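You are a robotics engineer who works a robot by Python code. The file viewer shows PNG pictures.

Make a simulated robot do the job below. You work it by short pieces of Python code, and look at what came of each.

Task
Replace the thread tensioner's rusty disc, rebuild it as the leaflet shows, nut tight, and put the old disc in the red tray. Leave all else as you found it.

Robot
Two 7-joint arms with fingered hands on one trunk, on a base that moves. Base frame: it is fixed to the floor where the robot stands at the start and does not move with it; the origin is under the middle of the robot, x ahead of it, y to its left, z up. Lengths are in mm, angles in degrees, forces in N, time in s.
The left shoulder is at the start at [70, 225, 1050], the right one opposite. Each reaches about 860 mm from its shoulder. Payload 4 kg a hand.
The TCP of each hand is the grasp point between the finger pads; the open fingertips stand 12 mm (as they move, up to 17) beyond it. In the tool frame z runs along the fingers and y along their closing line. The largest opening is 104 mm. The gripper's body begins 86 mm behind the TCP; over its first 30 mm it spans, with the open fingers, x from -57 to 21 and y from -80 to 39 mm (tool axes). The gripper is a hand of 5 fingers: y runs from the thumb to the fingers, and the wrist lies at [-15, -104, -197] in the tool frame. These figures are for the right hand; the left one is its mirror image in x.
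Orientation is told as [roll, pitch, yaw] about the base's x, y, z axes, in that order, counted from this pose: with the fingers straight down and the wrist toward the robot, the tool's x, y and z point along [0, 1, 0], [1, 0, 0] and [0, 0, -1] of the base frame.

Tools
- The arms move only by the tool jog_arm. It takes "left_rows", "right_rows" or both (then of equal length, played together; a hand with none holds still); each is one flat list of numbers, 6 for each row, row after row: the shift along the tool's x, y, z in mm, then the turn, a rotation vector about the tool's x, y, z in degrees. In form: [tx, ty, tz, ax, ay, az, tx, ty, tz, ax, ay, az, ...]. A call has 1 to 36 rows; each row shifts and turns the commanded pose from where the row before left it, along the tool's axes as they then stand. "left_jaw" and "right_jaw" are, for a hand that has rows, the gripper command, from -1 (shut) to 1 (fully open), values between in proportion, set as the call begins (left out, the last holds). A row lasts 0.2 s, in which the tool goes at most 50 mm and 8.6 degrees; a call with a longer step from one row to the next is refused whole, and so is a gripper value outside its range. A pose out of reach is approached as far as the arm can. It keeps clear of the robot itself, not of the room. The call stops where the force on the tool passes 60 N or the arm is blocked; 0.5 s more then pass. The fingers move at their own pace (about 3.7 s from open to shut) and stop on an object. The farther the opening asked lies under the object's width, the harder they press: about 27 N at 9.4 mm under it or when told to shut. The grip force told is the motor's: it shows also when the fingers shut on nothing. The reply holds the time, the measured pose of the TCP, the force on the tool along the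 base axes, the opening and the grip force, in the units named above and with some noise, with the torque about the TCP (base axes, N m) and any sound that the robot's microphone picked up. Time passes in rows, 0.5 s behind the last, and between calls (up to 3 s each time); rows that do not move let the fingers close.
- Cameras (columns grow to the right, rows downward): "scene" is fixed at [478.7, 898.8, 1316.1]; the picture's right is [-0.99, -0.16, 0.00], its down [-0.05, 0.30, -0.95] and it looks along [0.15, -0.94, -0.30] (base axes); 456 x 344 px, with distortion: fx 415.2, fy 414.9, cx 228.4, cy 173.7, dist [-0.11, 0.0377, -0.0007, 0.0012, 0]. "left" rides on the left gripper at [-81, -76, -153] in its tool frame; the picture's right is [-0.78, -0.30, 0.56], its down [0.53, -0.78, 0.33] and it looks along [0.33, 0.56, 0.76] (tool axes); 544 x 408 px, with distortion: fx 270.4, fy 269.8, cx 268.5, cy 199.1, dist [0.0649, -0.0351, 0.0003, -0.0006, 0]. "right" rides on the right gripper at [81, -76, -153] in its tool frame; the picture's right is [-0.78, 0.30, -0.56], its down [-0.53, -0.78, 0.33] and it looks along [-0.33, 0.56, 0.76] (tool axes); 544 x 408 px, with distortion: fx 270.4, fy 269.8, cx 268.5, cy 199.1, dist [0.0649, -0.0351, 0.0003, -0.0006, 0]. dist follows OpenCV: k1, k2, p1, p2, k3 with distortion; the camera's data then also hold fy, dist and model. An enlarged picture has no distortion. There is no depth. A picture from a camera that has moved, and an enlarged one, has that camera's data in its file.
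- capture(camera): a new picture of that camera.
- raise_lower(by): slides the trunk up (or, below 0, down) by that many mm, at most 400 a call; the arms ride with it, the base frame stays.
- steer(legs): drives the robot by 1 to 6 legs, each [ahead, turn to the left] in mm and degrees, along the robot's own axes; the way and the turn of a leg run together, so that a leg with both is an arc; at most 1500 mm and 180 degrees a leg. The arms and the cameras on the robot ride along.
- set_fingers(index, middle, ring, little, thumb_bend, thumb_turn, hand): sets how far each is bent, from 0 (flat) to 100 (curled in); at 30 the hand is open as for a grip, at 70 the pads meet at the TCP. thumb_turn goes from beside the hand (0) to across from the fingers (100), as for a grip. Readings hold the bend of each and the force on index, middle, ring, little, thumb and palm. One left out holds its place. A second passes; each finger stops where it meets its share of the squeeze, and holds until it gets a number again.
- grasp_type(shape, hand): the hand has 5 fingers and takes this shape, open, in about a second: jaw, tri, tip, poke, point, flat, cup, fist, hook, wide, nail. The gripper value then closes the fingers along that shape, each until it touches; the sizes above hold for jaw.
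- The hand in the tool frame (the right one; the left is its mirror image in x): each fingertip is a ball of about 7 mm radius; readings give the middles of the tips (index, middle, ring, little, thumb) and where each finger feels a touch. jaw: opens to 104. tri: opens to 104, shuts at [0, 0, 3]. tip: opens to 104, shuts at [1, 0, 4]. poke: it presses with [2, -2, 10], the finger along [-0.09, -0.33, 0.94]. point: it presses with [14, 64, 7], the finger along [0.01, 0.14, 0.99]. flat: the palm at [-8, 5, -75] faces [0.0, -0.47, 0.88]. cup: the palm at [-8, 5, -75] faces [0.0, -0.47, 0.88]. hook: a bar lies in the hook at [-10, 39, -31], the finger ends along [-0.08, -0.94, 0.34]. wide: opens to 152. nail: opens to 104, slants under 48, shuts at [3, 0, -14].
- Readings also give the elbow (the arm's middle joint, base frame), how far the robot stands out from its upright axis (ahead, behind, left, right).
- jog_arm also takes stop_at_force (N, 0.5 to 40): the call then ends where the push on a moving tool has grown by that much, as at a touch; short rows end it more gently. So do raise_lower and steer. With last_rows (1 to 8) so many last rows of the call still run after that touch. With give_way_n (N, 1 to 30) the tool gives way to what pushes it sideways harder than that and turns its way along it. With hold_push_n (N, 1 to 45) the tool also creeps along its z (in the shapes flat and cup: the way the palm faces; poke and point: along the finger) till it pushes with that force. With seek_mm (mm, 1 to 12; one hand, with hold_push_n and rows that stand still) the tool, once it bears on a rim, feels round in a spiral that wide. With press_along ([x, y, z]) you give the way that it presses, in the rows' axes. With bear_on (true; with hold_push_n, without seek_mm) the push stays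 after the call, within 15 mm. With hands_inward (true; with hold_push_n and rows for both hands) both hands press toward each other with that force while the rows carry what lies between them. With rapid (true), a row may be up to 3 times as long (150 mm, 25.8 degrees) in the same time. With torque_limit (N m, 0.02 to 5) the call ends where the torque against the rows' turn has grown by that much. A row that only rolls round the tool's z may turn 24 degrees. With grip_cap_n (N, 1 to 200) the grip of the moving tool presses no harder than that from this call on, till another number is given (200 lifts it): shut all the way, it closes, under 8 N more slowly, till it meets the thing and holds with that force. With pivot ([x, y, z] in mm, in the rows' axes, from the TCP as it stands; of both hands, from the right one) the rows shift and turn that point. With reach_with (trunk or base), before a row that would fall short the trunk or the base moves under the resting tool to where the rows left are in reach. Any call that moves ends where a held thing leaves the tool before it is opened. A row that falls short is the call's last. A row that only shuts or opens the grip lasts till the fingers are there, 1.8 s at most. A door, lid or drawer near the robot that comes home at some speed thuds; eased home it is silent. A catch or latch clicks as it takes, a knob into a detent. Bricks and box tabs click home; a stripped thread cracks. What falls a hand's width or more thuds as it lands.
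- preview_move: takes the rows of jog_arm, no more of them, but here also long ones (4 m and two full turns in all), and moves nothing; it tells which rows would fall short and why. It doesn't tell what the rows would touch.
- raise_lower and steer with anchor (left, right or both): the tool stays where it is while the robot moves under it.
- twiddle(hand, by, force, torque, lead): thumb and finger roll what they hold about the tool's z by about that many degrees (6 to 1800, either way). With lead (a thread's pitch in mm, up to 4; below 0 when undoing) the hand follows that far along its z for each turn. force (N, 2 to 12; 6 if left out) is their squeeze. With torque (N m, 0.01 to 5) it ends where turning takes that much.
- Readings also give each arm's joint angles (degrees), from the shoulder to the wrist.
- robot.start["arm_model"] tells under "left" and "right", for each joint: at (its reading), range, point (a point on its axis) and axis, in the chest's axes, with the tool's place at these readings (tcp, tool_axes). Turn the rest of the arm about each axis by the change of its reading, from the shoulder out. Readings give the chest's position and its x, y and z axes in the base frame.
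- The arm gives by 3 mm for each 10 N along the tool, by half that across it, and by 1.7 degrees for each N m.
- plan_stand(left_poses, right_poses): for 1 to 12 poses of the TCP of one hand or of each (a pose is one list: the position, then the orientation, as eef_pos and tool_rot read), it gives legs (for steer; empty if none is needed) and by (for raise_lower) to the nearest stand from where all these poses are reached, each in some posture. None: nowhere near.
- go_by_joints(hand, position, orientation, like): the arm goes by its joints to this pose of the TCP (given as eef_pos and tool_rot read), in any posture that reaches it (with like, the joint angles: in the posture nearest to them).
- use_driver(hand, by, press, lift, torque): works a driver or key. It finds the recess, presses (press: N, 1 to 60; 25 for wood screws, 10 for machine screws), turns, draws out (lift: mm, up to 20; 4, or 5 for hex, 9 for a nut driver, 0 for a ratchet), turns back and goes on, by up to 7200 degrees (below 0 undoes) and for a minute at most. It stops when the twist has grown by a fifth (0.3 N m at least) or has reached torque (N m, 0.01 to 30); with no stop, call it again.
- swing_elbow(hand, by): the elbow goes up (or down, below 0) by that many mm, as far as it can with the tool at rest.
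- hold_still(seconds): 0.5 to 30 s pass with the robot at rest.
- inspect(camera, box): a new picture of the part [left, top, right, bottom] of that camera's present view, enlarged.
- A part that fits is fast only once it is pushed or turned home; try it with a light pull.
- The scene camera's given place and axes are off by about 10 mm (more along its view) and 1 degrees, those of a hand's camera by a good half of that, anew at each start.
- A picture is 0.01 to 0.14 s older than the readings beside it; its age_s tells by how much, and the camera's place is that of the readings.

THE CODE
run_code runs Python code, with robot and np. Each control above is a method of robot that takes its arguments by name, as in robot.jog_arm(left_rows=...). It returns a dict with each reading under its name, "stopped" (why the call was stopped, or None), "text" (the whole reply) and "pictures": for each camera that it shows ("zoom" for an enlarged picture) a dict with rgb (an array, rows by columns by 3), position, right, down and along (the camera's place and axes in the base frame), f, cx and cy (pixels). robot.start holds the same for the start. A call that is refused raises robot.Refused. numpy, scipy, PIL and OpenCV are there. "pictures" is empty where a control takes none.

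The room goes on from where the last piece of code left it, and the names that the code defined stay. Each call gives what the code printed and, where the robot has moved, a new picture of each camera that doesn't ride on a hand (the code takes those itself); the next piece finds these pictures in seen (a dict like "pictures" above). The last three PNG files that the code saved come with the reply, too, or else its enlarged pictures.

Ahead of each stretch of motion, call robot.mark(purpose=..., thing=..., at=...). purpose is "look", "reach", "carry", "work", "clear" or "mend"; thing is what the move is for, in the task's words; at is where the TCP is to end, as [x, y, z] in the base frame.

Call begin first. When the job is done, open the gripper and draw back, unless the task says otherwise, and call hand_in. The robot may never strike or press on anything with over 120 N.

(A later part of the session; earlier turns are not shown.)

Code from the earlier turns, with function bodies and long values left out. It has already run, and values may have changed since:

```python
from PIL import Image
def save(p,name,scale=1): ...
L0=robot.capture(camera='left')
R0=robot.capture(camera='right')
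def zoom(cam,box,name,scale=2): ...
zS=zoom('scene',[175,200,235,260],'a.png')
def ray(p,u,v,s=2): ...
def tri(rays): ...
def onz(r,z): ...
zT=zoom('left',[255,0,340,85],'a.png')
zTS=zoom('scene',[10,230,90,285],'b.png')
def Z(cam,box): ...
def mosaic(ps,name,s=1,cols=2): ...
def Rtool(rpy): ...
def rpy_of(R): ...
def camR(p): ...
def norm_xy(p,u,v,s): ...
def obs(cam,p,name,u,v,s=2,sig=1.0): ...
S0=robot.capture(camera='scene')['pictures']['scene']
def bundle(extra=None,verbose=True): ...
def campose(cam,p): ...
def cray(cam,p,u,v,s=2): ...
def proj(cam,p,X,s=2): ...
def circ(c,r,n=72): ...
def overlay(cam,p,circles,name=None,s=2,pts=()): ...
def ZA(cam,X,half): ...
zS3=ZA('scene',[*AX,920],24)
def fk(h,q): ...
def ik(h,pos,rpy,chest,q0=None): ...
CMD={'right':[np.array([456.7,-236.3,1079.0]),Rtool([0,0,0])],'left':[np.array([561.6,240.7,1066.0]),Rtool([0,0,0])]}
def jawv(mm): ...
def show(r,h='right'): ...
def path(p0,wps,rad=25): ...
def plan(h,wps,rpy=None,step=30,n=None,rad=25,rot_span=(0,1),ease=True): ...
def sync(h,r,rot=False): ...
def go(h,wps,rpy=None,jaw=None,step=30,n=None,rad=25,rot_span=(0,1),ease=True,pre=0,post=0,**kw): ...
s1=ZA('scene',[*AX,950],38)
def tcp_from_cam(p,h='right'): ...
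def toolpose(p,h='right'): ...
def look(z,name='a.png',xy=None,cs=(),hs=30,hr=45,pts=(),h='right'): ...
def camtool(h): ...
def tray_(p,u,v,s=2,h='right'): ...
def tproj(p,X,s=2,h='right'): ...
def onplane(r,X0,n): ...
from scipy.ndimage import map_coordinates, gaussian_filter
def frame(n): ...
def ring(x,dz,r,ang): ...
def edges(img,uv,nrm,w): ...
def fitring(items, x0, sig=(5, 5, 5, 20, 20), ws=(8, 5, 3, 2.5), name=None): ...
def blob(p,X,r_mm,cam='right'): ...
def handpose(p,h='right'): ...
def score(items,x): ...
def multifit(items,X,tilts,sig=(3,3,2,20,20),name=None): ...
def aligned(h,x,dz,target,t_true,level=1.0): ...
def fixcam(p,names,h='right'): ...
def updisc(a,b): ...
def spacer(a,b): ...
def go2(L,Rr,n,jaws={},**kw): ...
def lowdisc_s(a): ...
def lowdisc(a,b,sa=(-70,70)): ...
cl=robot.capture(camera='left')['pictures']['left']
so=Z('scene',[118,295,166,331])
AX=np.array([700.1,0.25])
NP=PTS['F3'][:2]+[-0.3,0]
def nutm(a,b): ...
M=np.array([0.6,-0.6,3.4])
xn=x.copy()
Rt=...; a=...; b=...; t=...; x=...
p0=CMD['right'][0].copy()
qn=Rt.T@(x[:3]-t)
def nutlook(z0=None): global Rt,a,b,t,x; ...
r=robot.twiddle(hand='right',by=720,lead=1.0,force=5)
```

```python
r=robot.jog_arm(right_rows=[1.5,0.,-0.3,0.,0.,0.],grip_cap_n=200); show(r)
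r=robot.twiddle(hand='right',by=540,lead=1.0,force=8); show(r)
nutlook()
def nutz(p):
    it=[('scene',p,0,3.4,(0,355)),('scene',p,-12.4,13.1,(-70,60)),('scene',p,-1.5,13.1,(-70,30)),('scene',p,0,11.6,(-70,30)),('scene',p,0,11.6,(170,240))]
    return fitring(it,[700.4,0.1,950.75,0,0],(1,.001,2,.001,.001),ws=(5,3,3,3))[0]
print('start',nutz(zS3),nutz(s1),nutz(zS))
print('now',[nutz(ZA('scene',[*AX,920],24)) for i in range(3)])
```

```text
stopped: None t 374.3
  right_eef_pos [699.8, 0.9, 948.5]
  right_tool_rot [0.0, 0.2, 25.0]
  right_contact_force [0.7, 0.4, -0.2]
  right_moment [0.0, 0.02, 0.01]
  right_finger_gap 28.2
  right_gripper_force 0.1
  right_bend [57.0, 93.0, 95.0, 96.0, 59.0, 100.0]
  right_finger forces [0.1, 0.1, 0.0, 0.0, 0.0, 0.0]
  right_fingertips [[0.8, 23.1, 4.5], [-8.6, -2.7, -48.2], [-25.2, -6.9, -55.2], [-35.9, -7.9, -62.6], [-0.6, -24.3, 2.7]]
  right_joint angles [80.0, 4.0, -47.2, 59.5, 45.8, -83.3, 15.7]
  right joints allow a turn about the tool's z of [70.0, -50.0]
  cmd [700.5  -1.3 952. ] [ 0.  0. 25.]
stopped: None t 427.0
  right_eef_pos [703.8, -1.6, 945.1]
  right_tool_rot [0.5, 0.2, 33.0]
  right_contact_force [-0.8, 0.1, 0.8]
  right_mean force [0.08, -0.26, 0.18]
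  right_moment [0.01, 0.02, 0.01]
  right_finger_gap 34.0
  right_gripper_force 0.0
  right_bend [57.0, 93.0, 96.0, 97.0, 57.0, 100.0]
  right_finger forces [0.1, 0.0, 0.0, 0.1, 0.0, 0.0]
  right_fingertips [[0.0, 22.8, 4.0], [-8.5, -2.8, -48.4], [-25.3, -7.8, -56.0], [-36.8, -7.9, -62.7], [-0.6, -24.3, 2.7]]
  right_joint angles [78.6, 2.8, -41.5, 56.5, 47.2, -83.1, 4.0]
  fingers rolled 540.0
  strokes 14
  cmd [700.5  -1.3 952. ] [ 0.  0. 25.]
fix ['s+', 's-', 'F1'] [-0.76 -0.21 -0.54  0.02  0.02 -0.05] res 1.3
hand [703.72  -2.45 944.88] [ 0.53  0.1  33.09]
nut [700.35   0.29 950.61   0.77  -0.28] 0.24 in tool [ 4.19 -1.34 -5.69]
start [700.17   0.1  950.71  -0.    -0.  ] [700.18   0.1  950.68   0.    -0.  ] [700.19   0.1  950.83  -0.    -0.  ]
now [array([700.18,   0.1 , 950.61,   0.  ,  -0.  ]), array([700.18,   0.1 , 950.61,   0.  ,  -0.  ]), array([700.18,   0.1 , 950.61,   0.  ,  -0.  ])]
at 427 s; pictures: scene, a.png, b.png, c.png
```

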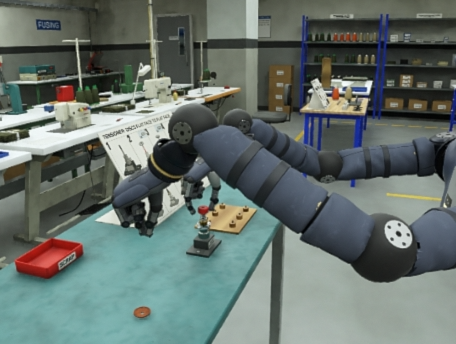

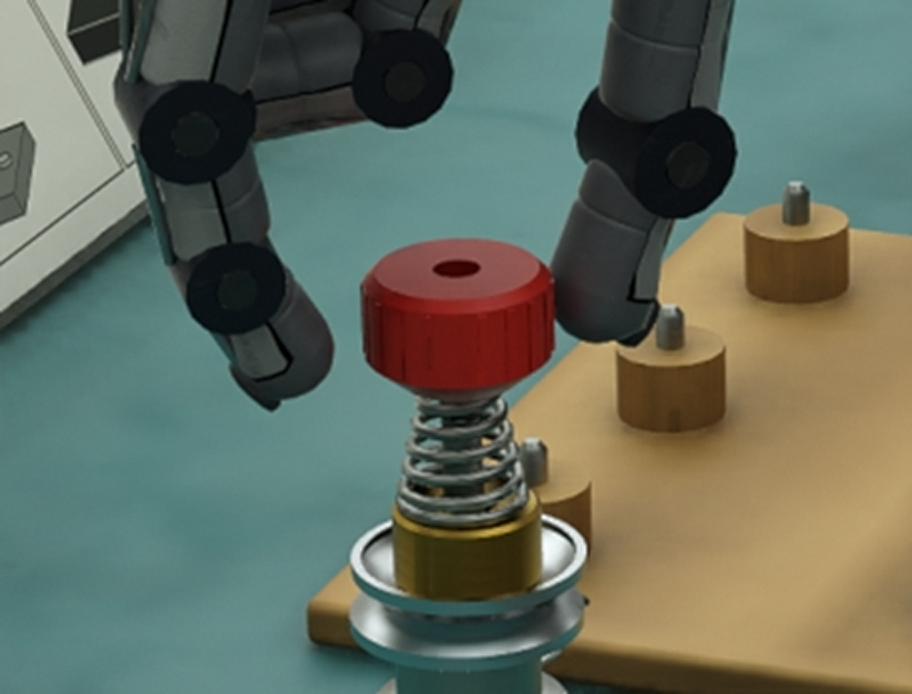

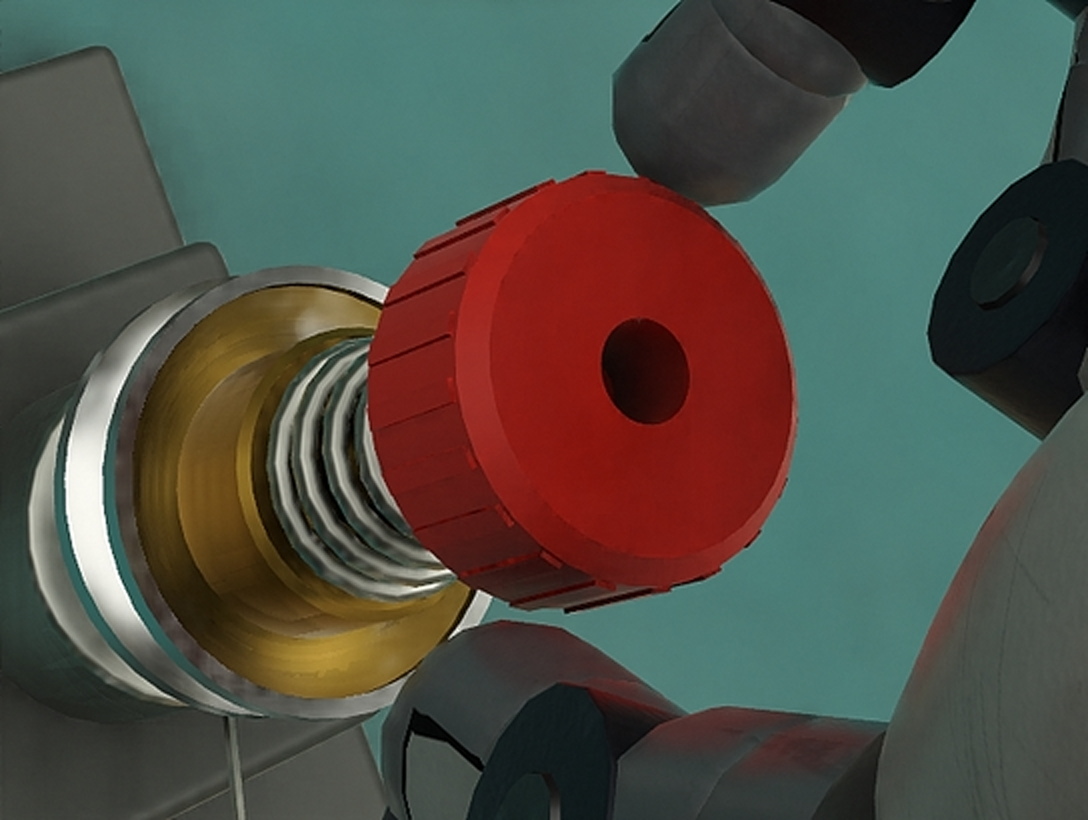

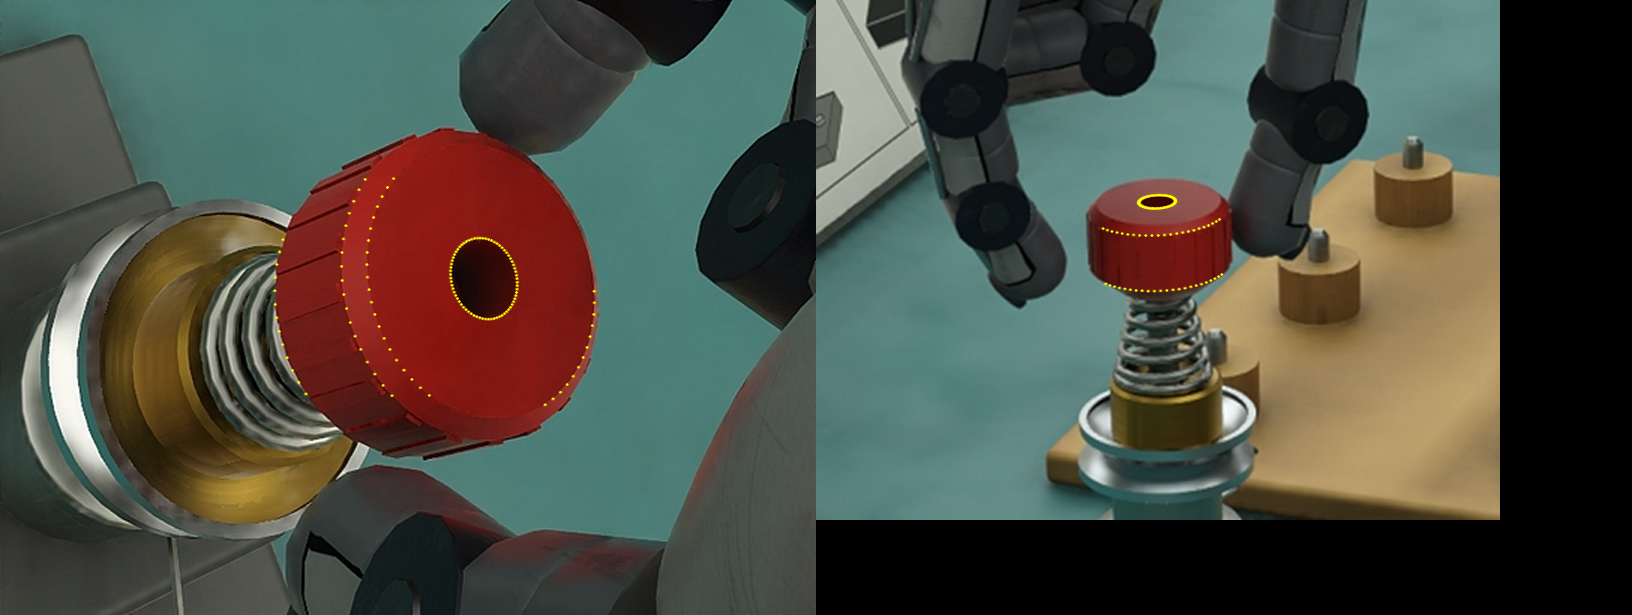

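```python
def ribs(b,x):
    ang=np.arange(-45,25,0.25)+np.degrees(np.arctan2(*(campose('right',b)[0]-x[:3])[1::-1]))
    im=b['rgb'][...,0].astype(float); v=0
    for dz in np.arange(-10,-3.5,.5):
        uv=proj('right',b,ring(x,dz,13.2,ang),1); v=v+map_coordinates(im,[uv[:,1],uv[:,0]],order=1)/13
    v=v-gaussian_filter(v,12)
    from scipy.signal import find_peaks
    pk,_=find_peaks(-v,height=2.5,distance=12); return [(round(ang[i],1),round(-v[i],1)) for i in pk]
print('ribs before',ribs(b,x)); sA=ZA('scene',[*AX,945],14)
r=robot.jog_arm(right_rows=[1.95,-0.35,-1.0,0.,0.,0.]*2)
r=robot.jog_arm(right_rows=[0.]*6*3,right_jaw=-1,grip_cap_n=14); show(r)
r=robot.jog_arm(right_rows=[0.,0.,0.,0.,0.,2.5]*18,torque_limit=0.15); show(r)
nutlook([950.6]); print('ribs after',ribs(b,x),nutz(ZA('scene',[*AX,920],24)))
sB=ZA('scene',[*AX,945],14); mosaic([sA,sB],'c.png',s=1.5)
```

```text
ribs before [(np.float64(121.5), np.float64(30.4)), (np.float64(139.5), np.float64(39.2)), (np.float64(157.8), np.float64(13.0)), (np.float64(176.0), np.float64(4.8)), (np.float64(186.8), np.float64(11.2))]
stopped: None t 429.8
  right_eef_pos [700.1, -0.7, 947.5]
  right_tool_rot [0.6, 0.1, 33.1]
  right_contact_force [-0.6, -1.2, 0.3]
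  right_mean force [-0.02, -0.39, 0.13]
  right_moment [-0.02, 0.0, 0.01]
  right_finger_gap 22.8
  right_gripper_force 14.6
  right_bend [62.0, 99.0, 100.0, 100.0, 62.0, 100.0]
  right_finger forces [11.9, 0.1, 0.1, 0.1, 12.0, 0.0]
  right_fingertips [[0.7, 16.4, 4.3], [-7.4, -3.2, -56.7], [-24.7, -6.5, -64.0], [-36.1, -7.1, -69.0], [0.7, -17.8, 2.9]]
  right_touch [[1.1, 12.4, 3.4], None, None, None, [0.4, -13.0, 2.7]]
  right_joint angles [78.5, 2.8, -41.5, 57.4, 47.0, -83.6, 4.6]
  right joints allow a turn about the tool's z of [80.0, -40.0]
  cmd [700.5  -1.3 952. ] [ 0.  0. 25.]
stopped: stopped in row 8 (right hand): the torque grew by the amount asked; the commanded pose is now the measured one t 433.1
  right_eef_pos [699.6, -0.2, 947.7]
  right_tool_rot [0.5, 0.2, 16.5]
  right_contact_force [1.5, 0.6, -0.5]
  right_moment [-0.02, -0.04, 0.2]
  right_finger_gap 22.2
  right_gripper_force 13.6
  right_bend [62.0, 100.0, 100.0, 100.0, 62.0, 100.0]
  right_finger forces [13.8, 0.0, 0.0, 0.0, 12.4, 0.0]
  right_fingertips [[0.7, 16.4, 4.3], [-7.5, -2.3, -59.0], [-24.9, -4.3, -66.1], [-36.7, -4.5, -70.4], [-2.2, -18.5, 1.3]]
  right_touch [[0.5, 13.6, 3.9], None, None, None, [-1.8, -12.4, 2.9]]
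  right_joint angles [78.0, 1.9, -43.8, 61.3, 37.3, -87.1, 23.3]
  right joints allow a turn about the tool's z of [60.0, -60.0]
  stopped in row 8 (right hand) the torque grew by the amount asked; the commanded pose is now the measured one
  cmd [700.5  -1.3 952. ] [ 0.  0. 25.]
fix ['s+', 's-', 'F2', 'F1'] [ 0.64  0.15 -0.97  0.05 -0.01 -0.02] res 2.0
hand [700.46  -0.49 946.41] [ 0.63  0.03 16.59]
nut [700.4    0.06 950.33   0.57  -0.51] 0.25 in tool [ 0.58  0.1  -3.91]
ribs after [(np.float64(120.8), np.float64(32.1)), (np.float64(139.0), np.float64(16.1)), (np.float64(149.5), np.float64(5.8)), (np.float64(157.8), np.float64(4.9))] [700.18   0.1  950.44  -0.    -0.  ]
at 433 s; pictures: scene, a.png, b.png, c.png
```

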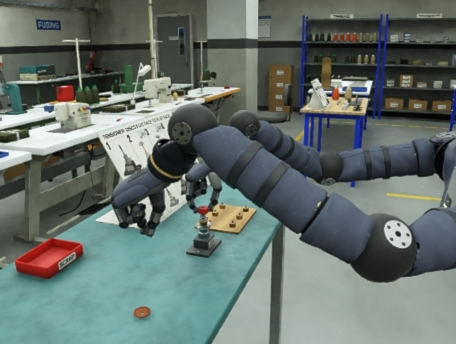

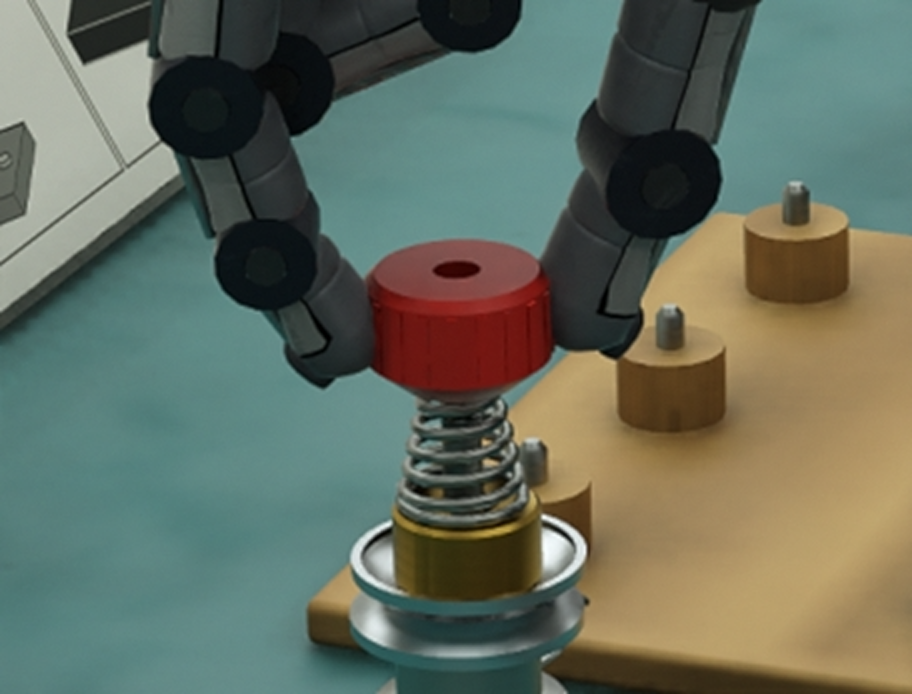

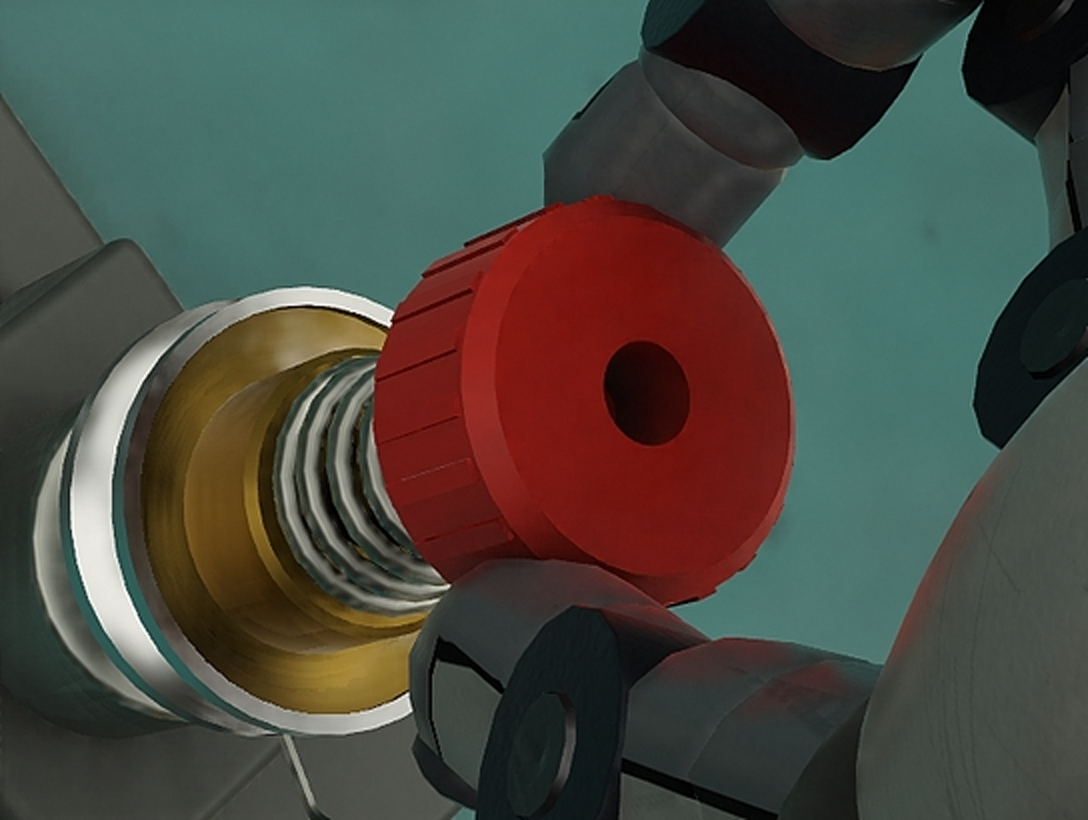

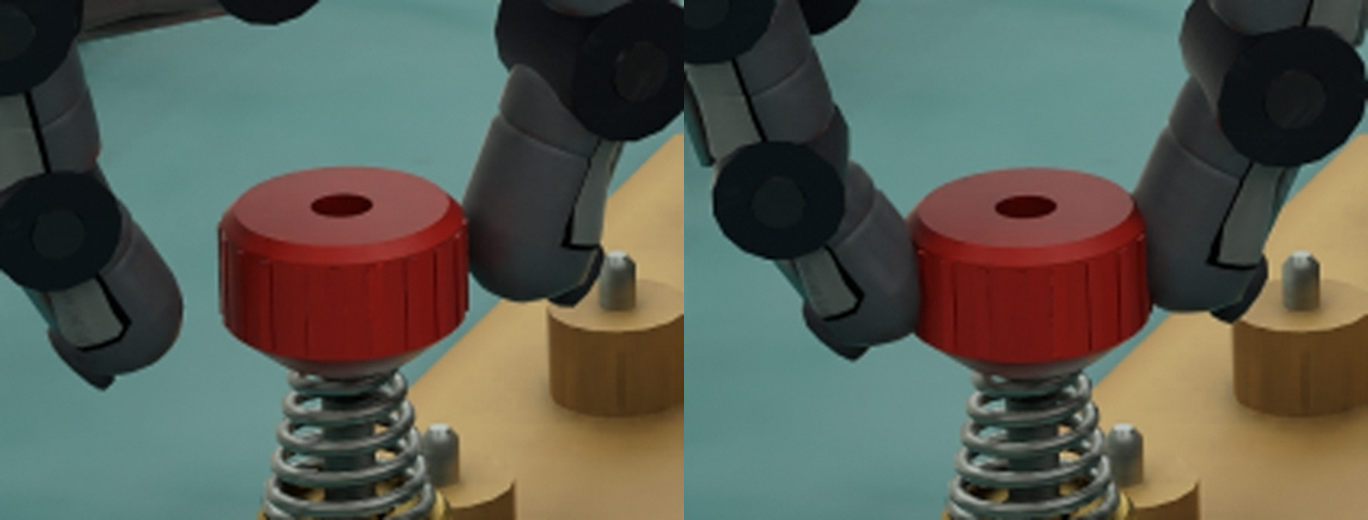

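```python
robot.mark(purpose='clear',thing='nut',at=[450,-240,1030])
r=robot.jog_arm(right_rows=[0.]*6*2,right_jaw=jawv(46)); show(r)
CMD['right']=[np.array([700.2,-0.4,947.0]),Rtool(r['right_tool_rot'])]
CMD['left']=[np.array([735.1,290.3,1020.4]),Rtool(r['left_tool_rot'])]; print(r['left_eef_pos'],r['left_tool_rot'],r['left_finger_gap'])
print('nut',nutz(ZA('scene',[*AX,920],24)))
OLD,e=tri([cray('scene',so,463,344),cray('left',cl,654,541)]); print('old',OLD,e)
for A_,B_ in zip([(282,660),(824,262),(706,30),(210,412)],[(428,458),(820,188),(490,130),(62,384)]): print('tray',tri([cray('left',zT,*A_),cray('scene',zTS,*B_)]))
pl=L0['pictures']['left']; pr=R0['pictures']['right']
print('edge',onz(cray('left',pl,540,560),840),onz(cray('left',pl,1086,390),840),onz(cray('right',pr,3,185),840),onz(cray('right',pr,530,610),840))
print('legs',onz(cray('right',pr,345,622),0),onz(cray('left',pl,708,592),0))
print('leaflet top right',tri([cray('right',pr,945,198),cray('scene',S0,341,224)]))
for ch in ([0,0,1050],[170,0,1050],[340,0,1050]):
    print(ch)
    for p_,o_ in [([*OLD[:2],900],[0,0,-25]),([*OLD[:2],835],[0,0,-68]),([1042,135,845],[0,0,-68]),([1042,135,900],[0,0,-68])]:
        print(' ',o_,*ik('left',np.array(p_),o_,np.array(ch),r['left_joint angles']))
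save(ZA('scene',[*AX,915],30),'a.png',2)
```

```text
stopped: None t 434.8
  right_eef_pos [699.4, -0.1, 948.2]
  right_tool_rot [0.5, 0.2, 16.2]
  right_contact_force [0.8, -0.1, -0.4]
  right_mean force [0.41, 0.48, -0.46]
  right_moment [0.0, -0.01, 0.01]
  right_finger_gap 45.9
  right_gripper_force 0.1
  right_bend [52.0, 93.0, 95.0, 96.0, 51.0, 100.0]
  right_finger forces [0.0, 0.1, 0.0, 0.1, 0.0, 0.0]
  right_fingertips [[-0.3, 30.0, 4.2], [-8.8, -4.7, -47.3], [-25.4, -6.9, -56.1], [-35.4, -7.8, -62.1], [-0.3, -31.2, 2.8]]
  right_joint angles [78.1, 1.8, -43.8, 61.1, 37.2, -87.2, 23.5]
  right joints allow a turn about the tool's z of [60.0, -60.0]
  cmd [700.5  -1.3 952. ] [ 0.  0. 25.]
[735.4, 289.8, 1020.0] [-10.0, -0.4, 0.2] 0.3
nut [700.18   0.1  950.61   0.    -0.  ]
old [759.43 284.02 840.92] [0.58, 0.58]
tray (array([1009.27,  203.13,  868.45]), [0.65, 0.65])
tray (array([991.24,  78.49, 867.94]), [0.8, 0.8])
tray (array([1082.  ,   63.91,  867.85]), [0.58, 0.58])
tray (array([1101.47,  188.83,  868.8 ]), [0.43, 0.43])
edge [626.58 373.   840.  ] [566.29  35.6  840.  ] [573.19  62.43 840.  ] [ 487.35 -379.79  840.  ]
legs [ 525.31 -459.15    0.  ] [703.03 475.24   0.  ]
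leaflet top right (array([ 936.79, -525.78, 1104.3 ]), [4.1, 4.1])
[0, 0, 1050]
  [0, 0, -25] [ 85.11  28.47 -61.55  40.48  77.69 -67.75 -17.7 ] 0.0 [ 368.    366.88 1034.16]
  [0, 0, -68] [ 86.35  16.47 -55.3    7.15  92.4  -79.46 -81.12] 33.7 [ 391.    302.82 1041.03]
  [0, 0, -68] [ 85.53   2.56 -56.85   7.15  91.09 -48.18 -73.02] 248.4 [ 400.08  223.04 1035.29]
  [0, 0, -68] [ 89.16   2.73 -58.24   7.15  91.99 -50.55 -70.97] 247.7 [ 400.36  223.76 1055.8 ]
[170, 0, 1050]
  [0, 0, -25] [ 81.19  60.98 -70.03  98.24  80.12 -66.44  11.96] 0.0 [ 415.28  504.47 1029.8 ]
  [0, 0, -68] [ 69.89  53.35 -61.41  78.71 102.97 -73.97 -48.44] 0.0 [441.29 479.29 986.51]
  [0, 0, -68] [ 86.96   3.54 -61.02   7.15  95.12 -63.1  -71.14] 108.3 [ 570.31  227.92 1042.26]
  [0, 0, -68] [ 91.27   3.68 -62.36   7.15  96.03 -66.33 -68.76] 108.9 [ 569.98  228.52 1066.75]
[340, 0, 1050]
  [0, 0, -25] [ 63.73  86.03 -52.39 133.47  82.01 -65.34  24.43] 0.0 [ 449.87  553.12 1043.91]
  [0, 0, -68] [ 41.16  79.38 -39.76 118.33 105.14 -64.77 -36.9 ] 0.0 [ 469.66  547.   1004.96]
  [0, 0, -68] [ 79.38  20.55 -62.3   44.73  93.53 -74.39 -49.87] 0.0 [ 721.34  324.27 1001.13]
  [0, 0, -68] [ 85.45  20.43 -64.39  43.73  96.53 -77.87 -47.83] 0.0 [ 725.04  323.29 1033.72]
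at 435 s; pictures: scene, a.png
```

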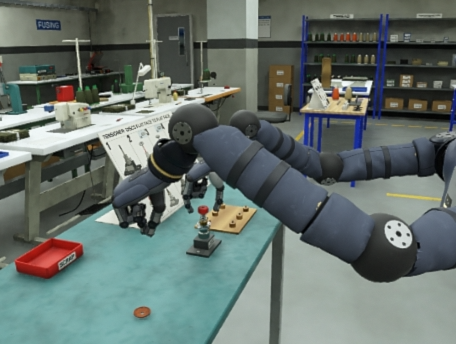

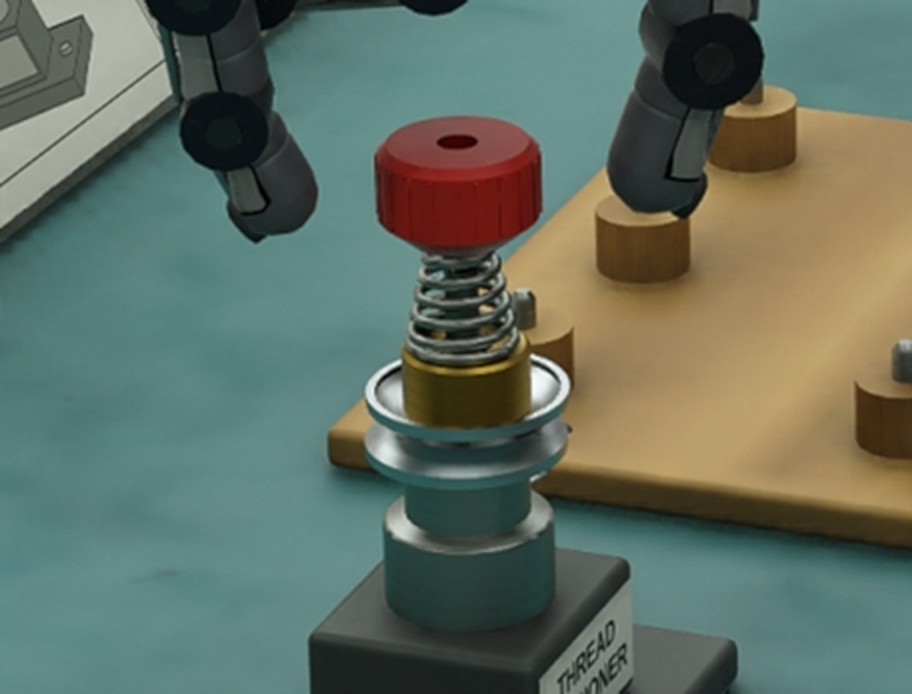

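```python
sc=seen['scene']
for v in (215,260,280,300,330): print(v,onplane(cray('scene',sc,454,v,1),[0,0,0],[0,1,0]))
robot.mark(purpose='mend',thing='old rusty disc',at=[float(OLD[0]),float(OLD[1]),833])
r=robot.grasp_type(shape='nail',hand='left')
p0=CMD['right'][0].copy()
r=go2(dict(wps=[[*OLD[:2],905]],rpy=[0,0,-25]),dict(wps=[p0+[0,0,55],[450,-240,1020]],rpy=[0,0,10],rad=35,rot_span=(.2,1)),n=14,jaws={'left':44})
print(r['stands out'],r['robot x, y, heading'])
save(robot.capture(camera='right')['pictures']['right'],'a.png',1.5); save(robot.capture(camera='scene')['pictures']['scene'],'b.png',2)
```

```text
215 [120.53   0.   960.46]
260 [102.63   0.   847.01]
280 [ 93.88   0.   793.67]
300 [ 84.59   0.   738.31]
330 [ 69.62   0.   651.09]
every row is in reach
stopped: None t 439.2
  left_eef_pos [760.9, 282.6, 905.3]
  left_tool_rot [-0.3, -0.1, -25.1]
  left_contact_force [0.4, -0.9, 0.3]
  left_moment [0.01, -0.01, 0.01]
  left_finger_gap 44.3
  left_gripper_force 0.1
  left_bend [62.0, 93.0, 95.0, 96.0, 40.0, 100.0]
  left_finger forces [0.1, 0.0, 0.1, 0.1, 0.0, 0.1]
  left_fingertips [[-1.3, 29.8, -13.7], [9.3, -4.2, -47.4], [23.6, -7.4, -54.9], [36.0, -7.8, -61.8], [-1.3, -29.8, -13.8]]
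  left_joint angles [82.0, 26.1, -48.6, 40.2, 67.4, -72.2, -19.1]
  left joints allow a turn about the tool's z of [10.0, -90.0]
  cmd [759.43 284.02 905.  ] [  0.   0. -25.]
stopped: None t 439.2
  right_eef_pos [449.9, -241.7, 1022.4]
  right_tool_rot [0.2, 0.1, 10.3]
  right_contact_force [0.0, 0.3, -0.4]
  right_moment [0.0, 0.02, -0.03]
  right_finger_gap 46.4
  right_gripper_force 0.0
  right_bend [52.0, 93.0, 95.0, 96.0, 51.0, 100.0]
  right_finger forces [0.0, 0.1, 0.1, 0.0, 0.1, 0.0]
  right_fingertips [[-0.3, 30.0, 4.2], [-8.8, -4.7, -47.3], [-25.4, -6.9, -56.1], [-35.4, -7.8, -62.1], [-0.3, -31.2, 2.8]]
  right_joint angles [80.0, 59.4, -40.9, 125.1, 79.4, -102.6, 46.5]
  right joints allow a turn about the tool's z of [150.0, -200.0]
  cmd [ 450. -240. 1020.] [ 0.  0. 10.]
[823.0, 270.0, 432.0, 581.0] [-0.7, 1.3, -0.4]
at 439 s; pictures: scene, a.png, b.png
```

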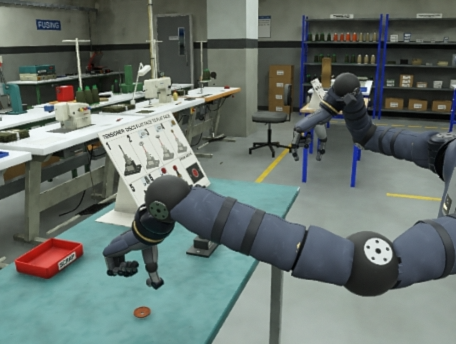

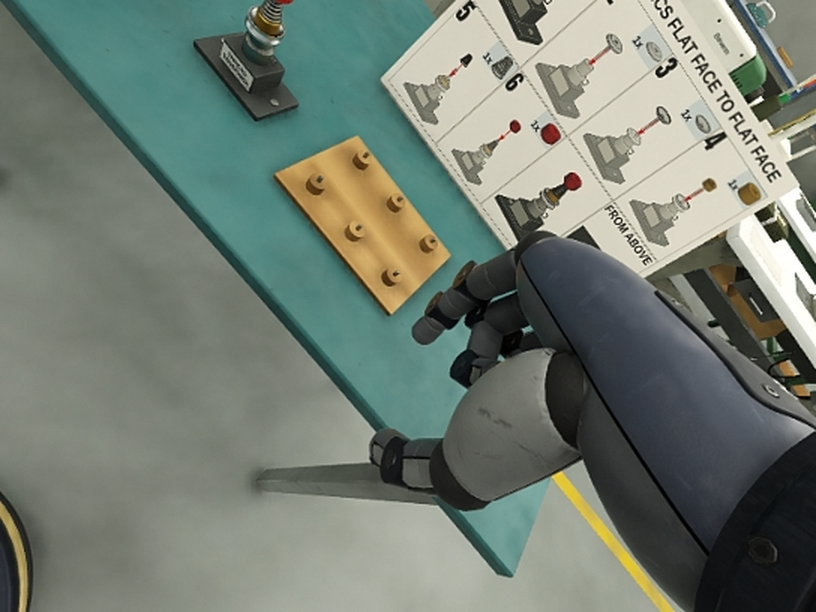

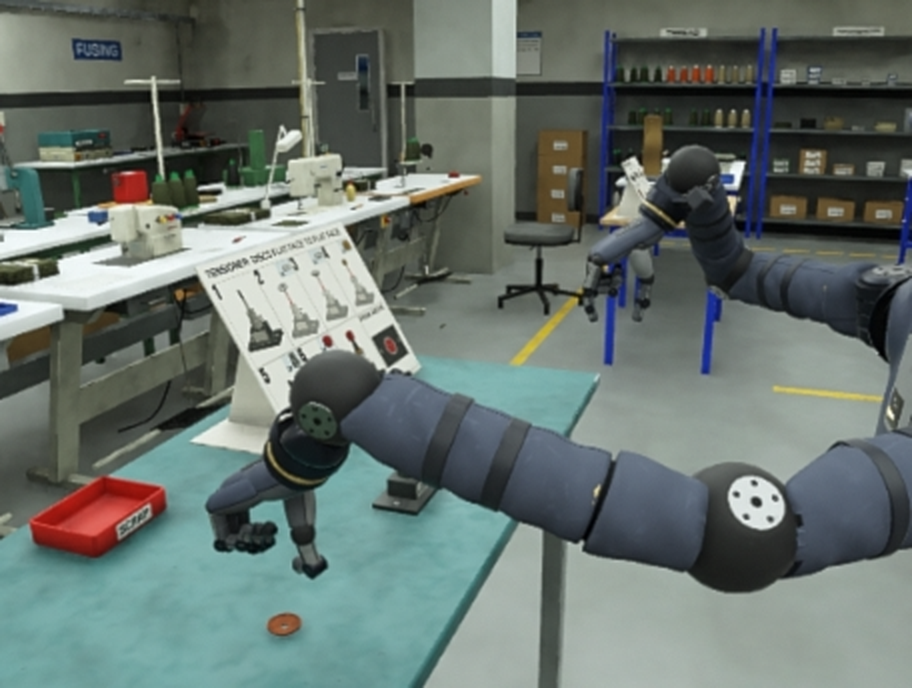

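```python
robot.mark(purpose='reach',thing='old rusty disc and red tray',at=[float(OLD[0]),float(OLD[1]),905])
r=robot.steer(legs=[[340,0]],anchor='left'); show(r,'left'); print(r['robot x, y, heading'],r['chest position'],r['right_eef_pos'],r['left_elbow'])
sync('left',r,rot=True)
a,b=look(850,xy=OLD[:2],hs=40,hr=60,h='left'); print(handpose(b,'left')[0],proj('left',b,OLD))
```

```text
stopped: None t 446.4
  left_eef_pos [761.9, 281.5, 904.6]
  left_tool_rot [-0.3, -0.1, -25.1]
  left_contact_force [1.1, 0.3, -0.1]
  left_moment [-0.01, -0.01, -0.01]
  left_finger_gap 44.3
  left_gripper_force 0.0
  left_bend [62.0, 93.0, 95.0, 96.0, 40.0, 100.0]
  left_finger forces [0.1, 0.1, 0.0, 0.1, 0.0, 0.1]
  left_fingertips [[-1.3, 29.8, -13.7], [9.3, -4.2, -47.4], [23.6, -7.4, -54.9], [36.0, -7.8, -61.8], [-1.3, -29.8, -13.8]]
  left_joint angles [49.7, 84.8, -36.6, 133.2, 82.4, -67.5, 24.0]
  cmd [759.43 284.02 905.  ] [  0.   0. -25.]
[337.4, 0.8, -0.1] [341.0, 0.1, 1051.2] [788.8, -243.6, 1021.2] [454.8, 549.5, 1036.9]
[760.48 282.13 903.96] [[587.59 432.5 ]]
at 446 s; pictures: scene, a.png, b.png
```

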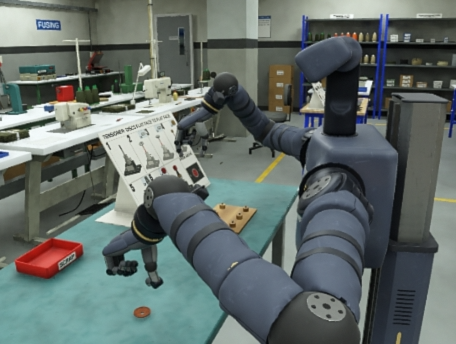

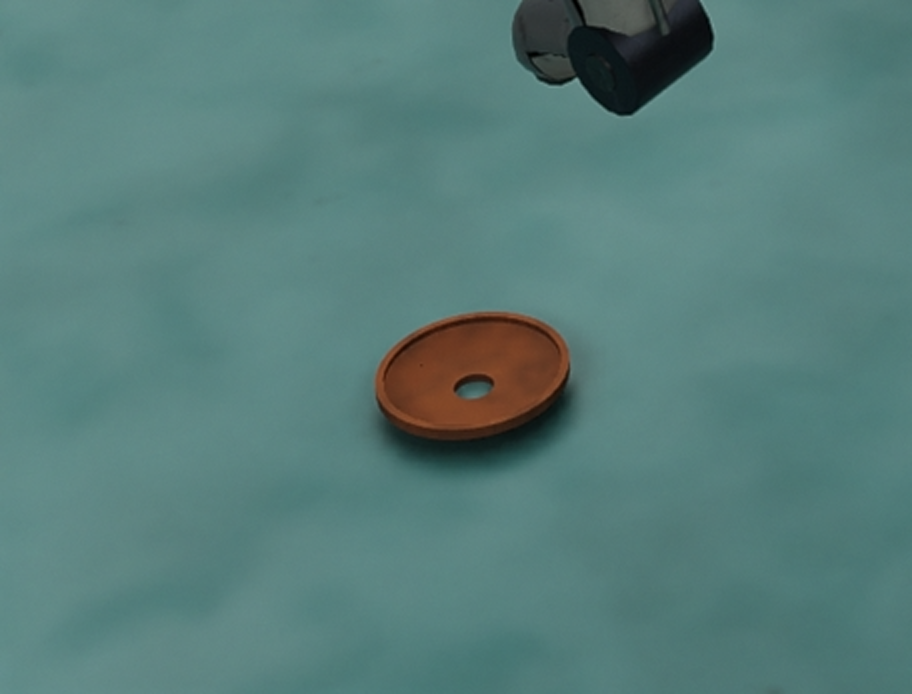

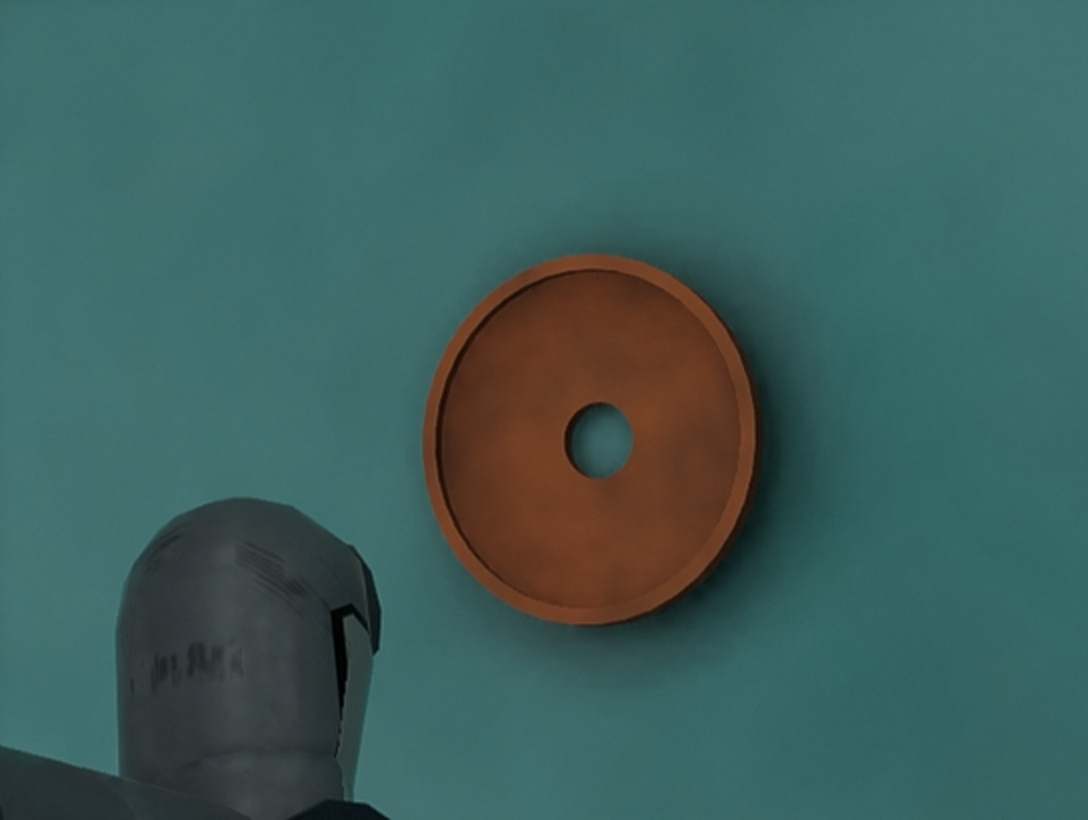

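```python
X,e=tri([cray('scene',a,473,387),cray('left',b,599,440)]); print(X,e)
LR=[0,0,-68]; MN=np.array([-1.3,0,0]); OLD2=(X+OLD)/2
CMD['left'][0]=(CMD['left'][0]+handpose(b,'left')[0])/2
r=go('left',np.array([*OLD2[:2],848])-Rtool(LR)@MN,LR,step=15)
a,b=look(848,xy=OLD[:2],hs=45,hr=60,h='left'); t,Rt=handpose(b,'left'); print(t,rpy_of(Rt))
it=[('left',b,0,16.5,(-20,80)),('left',b,0,15.1,(-20,80)),('left',b,0,16.5,(170,250)),('left',b,-3.7,3.55,(0,355))]
x=multifit(it,[*OLD2[:2],844.6],[(0,0)],sig=(4,4,.3,1,1),name='c.png'); print(x,Rt.T@(x[:3]-t))
```

```text
[758.73 283.97 840.49] [0.39, 0.39]
stopped: None t 448.6
  left_eef_pos [759.5, 284.2, 849.2]
  left_tool_rot [-0.1, -0.2, -68.3]
  left_contact_force [-0.3, -0.2, -0.3]
  left_moment [-0.01, 0.04, -0.01]
  left_finger_gap 44.3
  left_gripper_force 0.0
  left_bend [62.0, 93.0, 95.0, 96.0, 40.0, 100.0]
  left_finger forces [0.1, 0.0, 0.0, 0.0, 0.1, 0.0]
  left_fingertips [[-1.3, 29.8, -13.7], [9.3, -4.2, -47.4], [23.6, -7.4, -54.9], [36.0, -7.8, -61.8], [-1.3, -29.8, -13.8]]
  left_joint angles [42.9, 80.1, -39.4, 118.1, 106.9, -66.2, -37.0]
  left joints allow a turn about the tool's z of [160.0, -170.0]
  cmd [760.29 284.48 848.  ] [  0.   0. -68.]
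[760.16 285.98 848.58] [ -0.15  -0.07 -68.43]
   4.29 0.27 [759.77 283.65 843.29  -0.42  -0.18]
[759.85 283.61 843.16  -0.53  -0.28] [-1.15  2.08  5.43]
at 449 s; pictures: scene, a.png, b.png, c.png
```

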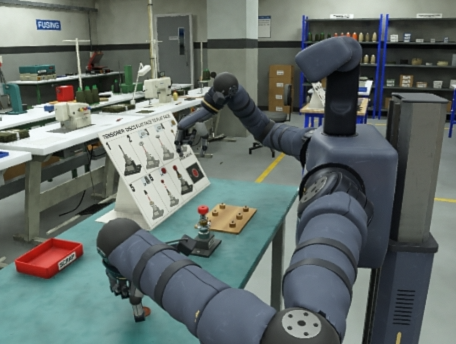

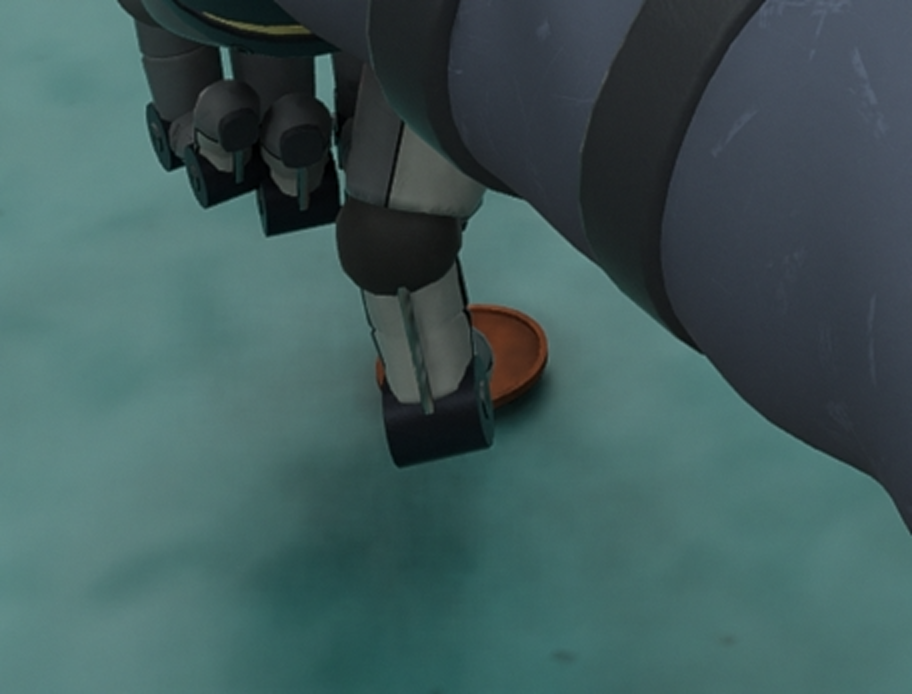

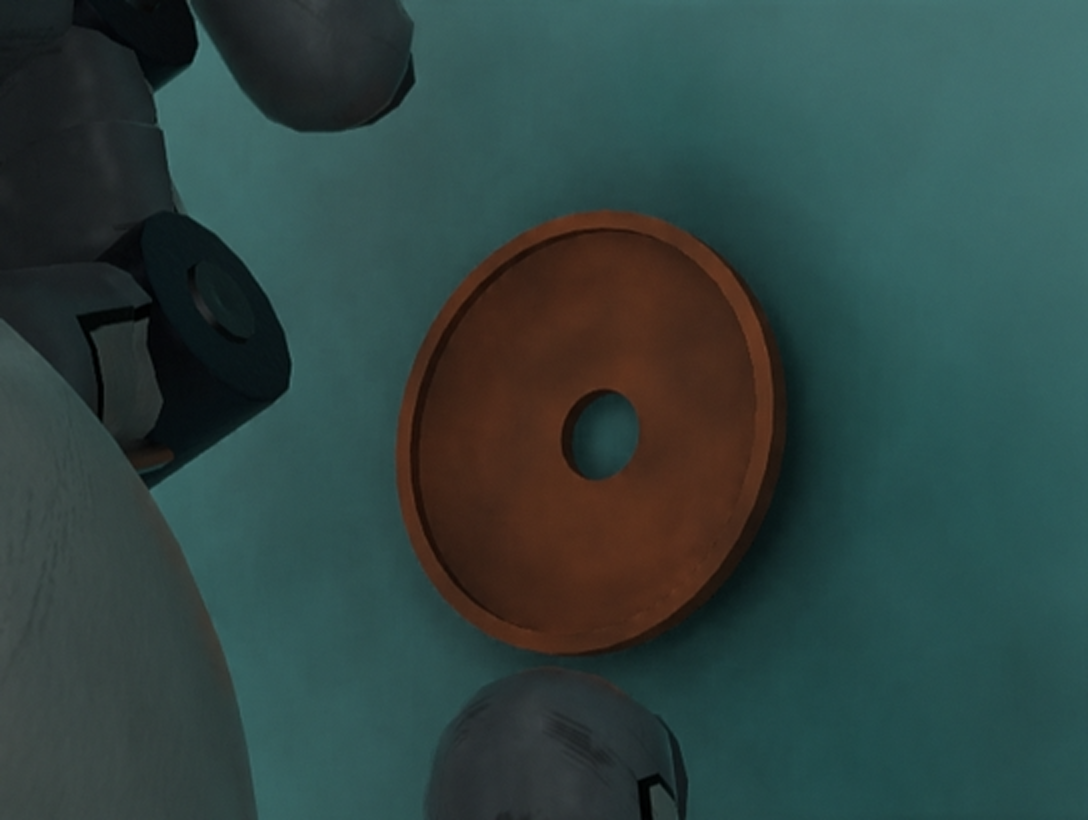

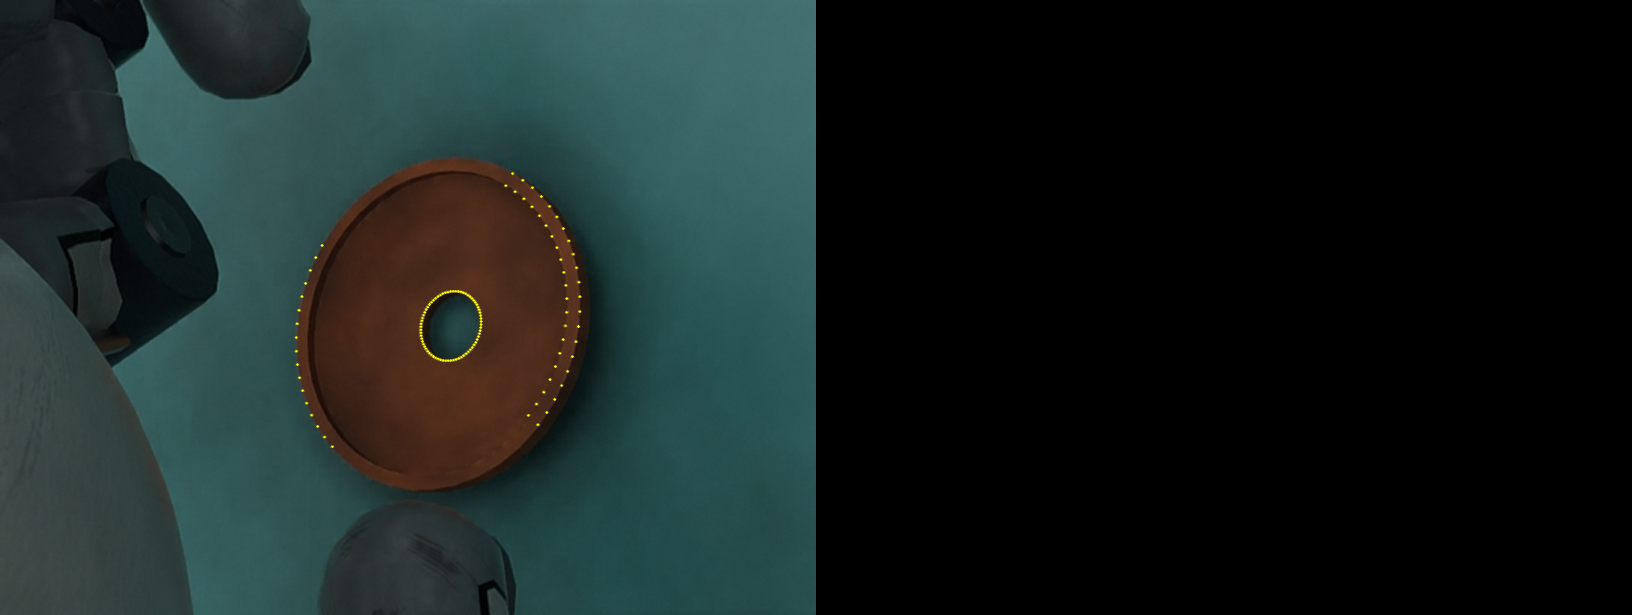

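```python
robot.mark(purpose='mend',thing='old rusty disc',at=[760,283,833])
p0=CMD['left'][0].copy(); d=CMD['left'][1]@np.array([-0.5,1.4,0])
r=go('left',[p0+d+[0,0,-5],p0+d+[0,0,-19]],n=6,rad=2,stop_at_force=2.5)
a,b=look(845,xy=OLD[:2],hs=45,hr=60,h='left'); Image.open('b.png').save('c.png')
if r['stopped'] and r['left_eef_pos'][2]<837:
    r=robot.jog_arm(left_rows=[0.]*6*4,left_jaw=-1,grip_cap_n=5,hold_push_n=3); show(r,'left')
    a,b=look(845,xy=OLD[:2],hs=45,hr=60,h='left')
```

```text
stopped: stopped in row 6 (left hand): the force on the tool changed by as much as was asked; the commanded pose now lies on the row's line, as far along as the tool got t 450.4
  left_eef_pos [759.4, 282.3, 833.4]
  left_tool_rot [0.0, -0.2, -68.2]
  left_contact_force [0.6, -0.9, 1.8]
  left_moment [-0.03, -0.02, 0.0]
  left_finger_gap 44.0
  left_gripper_force 0.1
  left_bend [62.0, 93.0, 95.0, 96.0, 40.0, 100.0]
  left_finger forces [1.4, 0.0, 0.0, 0.0, 0.0, 0.1]
  left_fingertips [[-0.4, 29.1, -14.1], [9.3, -4.2, -47.4], [23.6, -7.4, -54.9], [36.0, -7.8, -61.8], [-1.3, -29.8, -13.8]]
  left_touch [[-4.4, 26.2, -6.5], None, None, None, None]
  left_joint angles [41.1, 79.8, -40.4, 118.3, 105.5, -64.0, -37.5]
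  left joints allow a turn about the tool's z of [160.0, -170.0]
  stopped in row 6 (left hand) the force on the tool changed by as much as was asked; the commanded pose now lies on the row's line, as far along as the tool got
  cmd [759.4 282.3 833.4] [  0.   0. -68.]
stopped: None t 452.5
  left_eef_pos [759.8, 282.2, 835.9]
  left_tool_rot [0.0, -0.1, -68.2]
  left_contact_force [0.5, 0.9, 3.8]
  left_mean force [-0.06, 0.33, 3.72]
  left_moment [0.0, 0.03, -0.03]
  left_finger_gap 26.0
  left_gripper_force 5.0
  left_bend [71.0, 100.0, 100.0, 100.0, 50.0, 100.0]
  left_finger forces [5.4, 0.1, 0.0, 0.0, 6.3, 0.0]
  left_fingertips [[-3.7, 19.7, -14.0], [8.6, -3.0, -56.5], [24.6, -6.4, -62.7], [36.0, -6.7, -68.7], [-2.3, -22.0, -14.6]]
  left_touch [[-3.0, 15.2, -9.8], None, None, None, [-1.8, -16.9, -9.8]]
  left_joint angles [41.2, 79.8, -40.3, 118.3, 105.5, -64.2, -37.4]
  left joints allow a turn about the tool's z of [160.0, -170.0]
  cmd [759.4 282.3 833.4] [  0.   0. -68.]
at 453 s; pictures: scene, c.png, a.png, b.png
```

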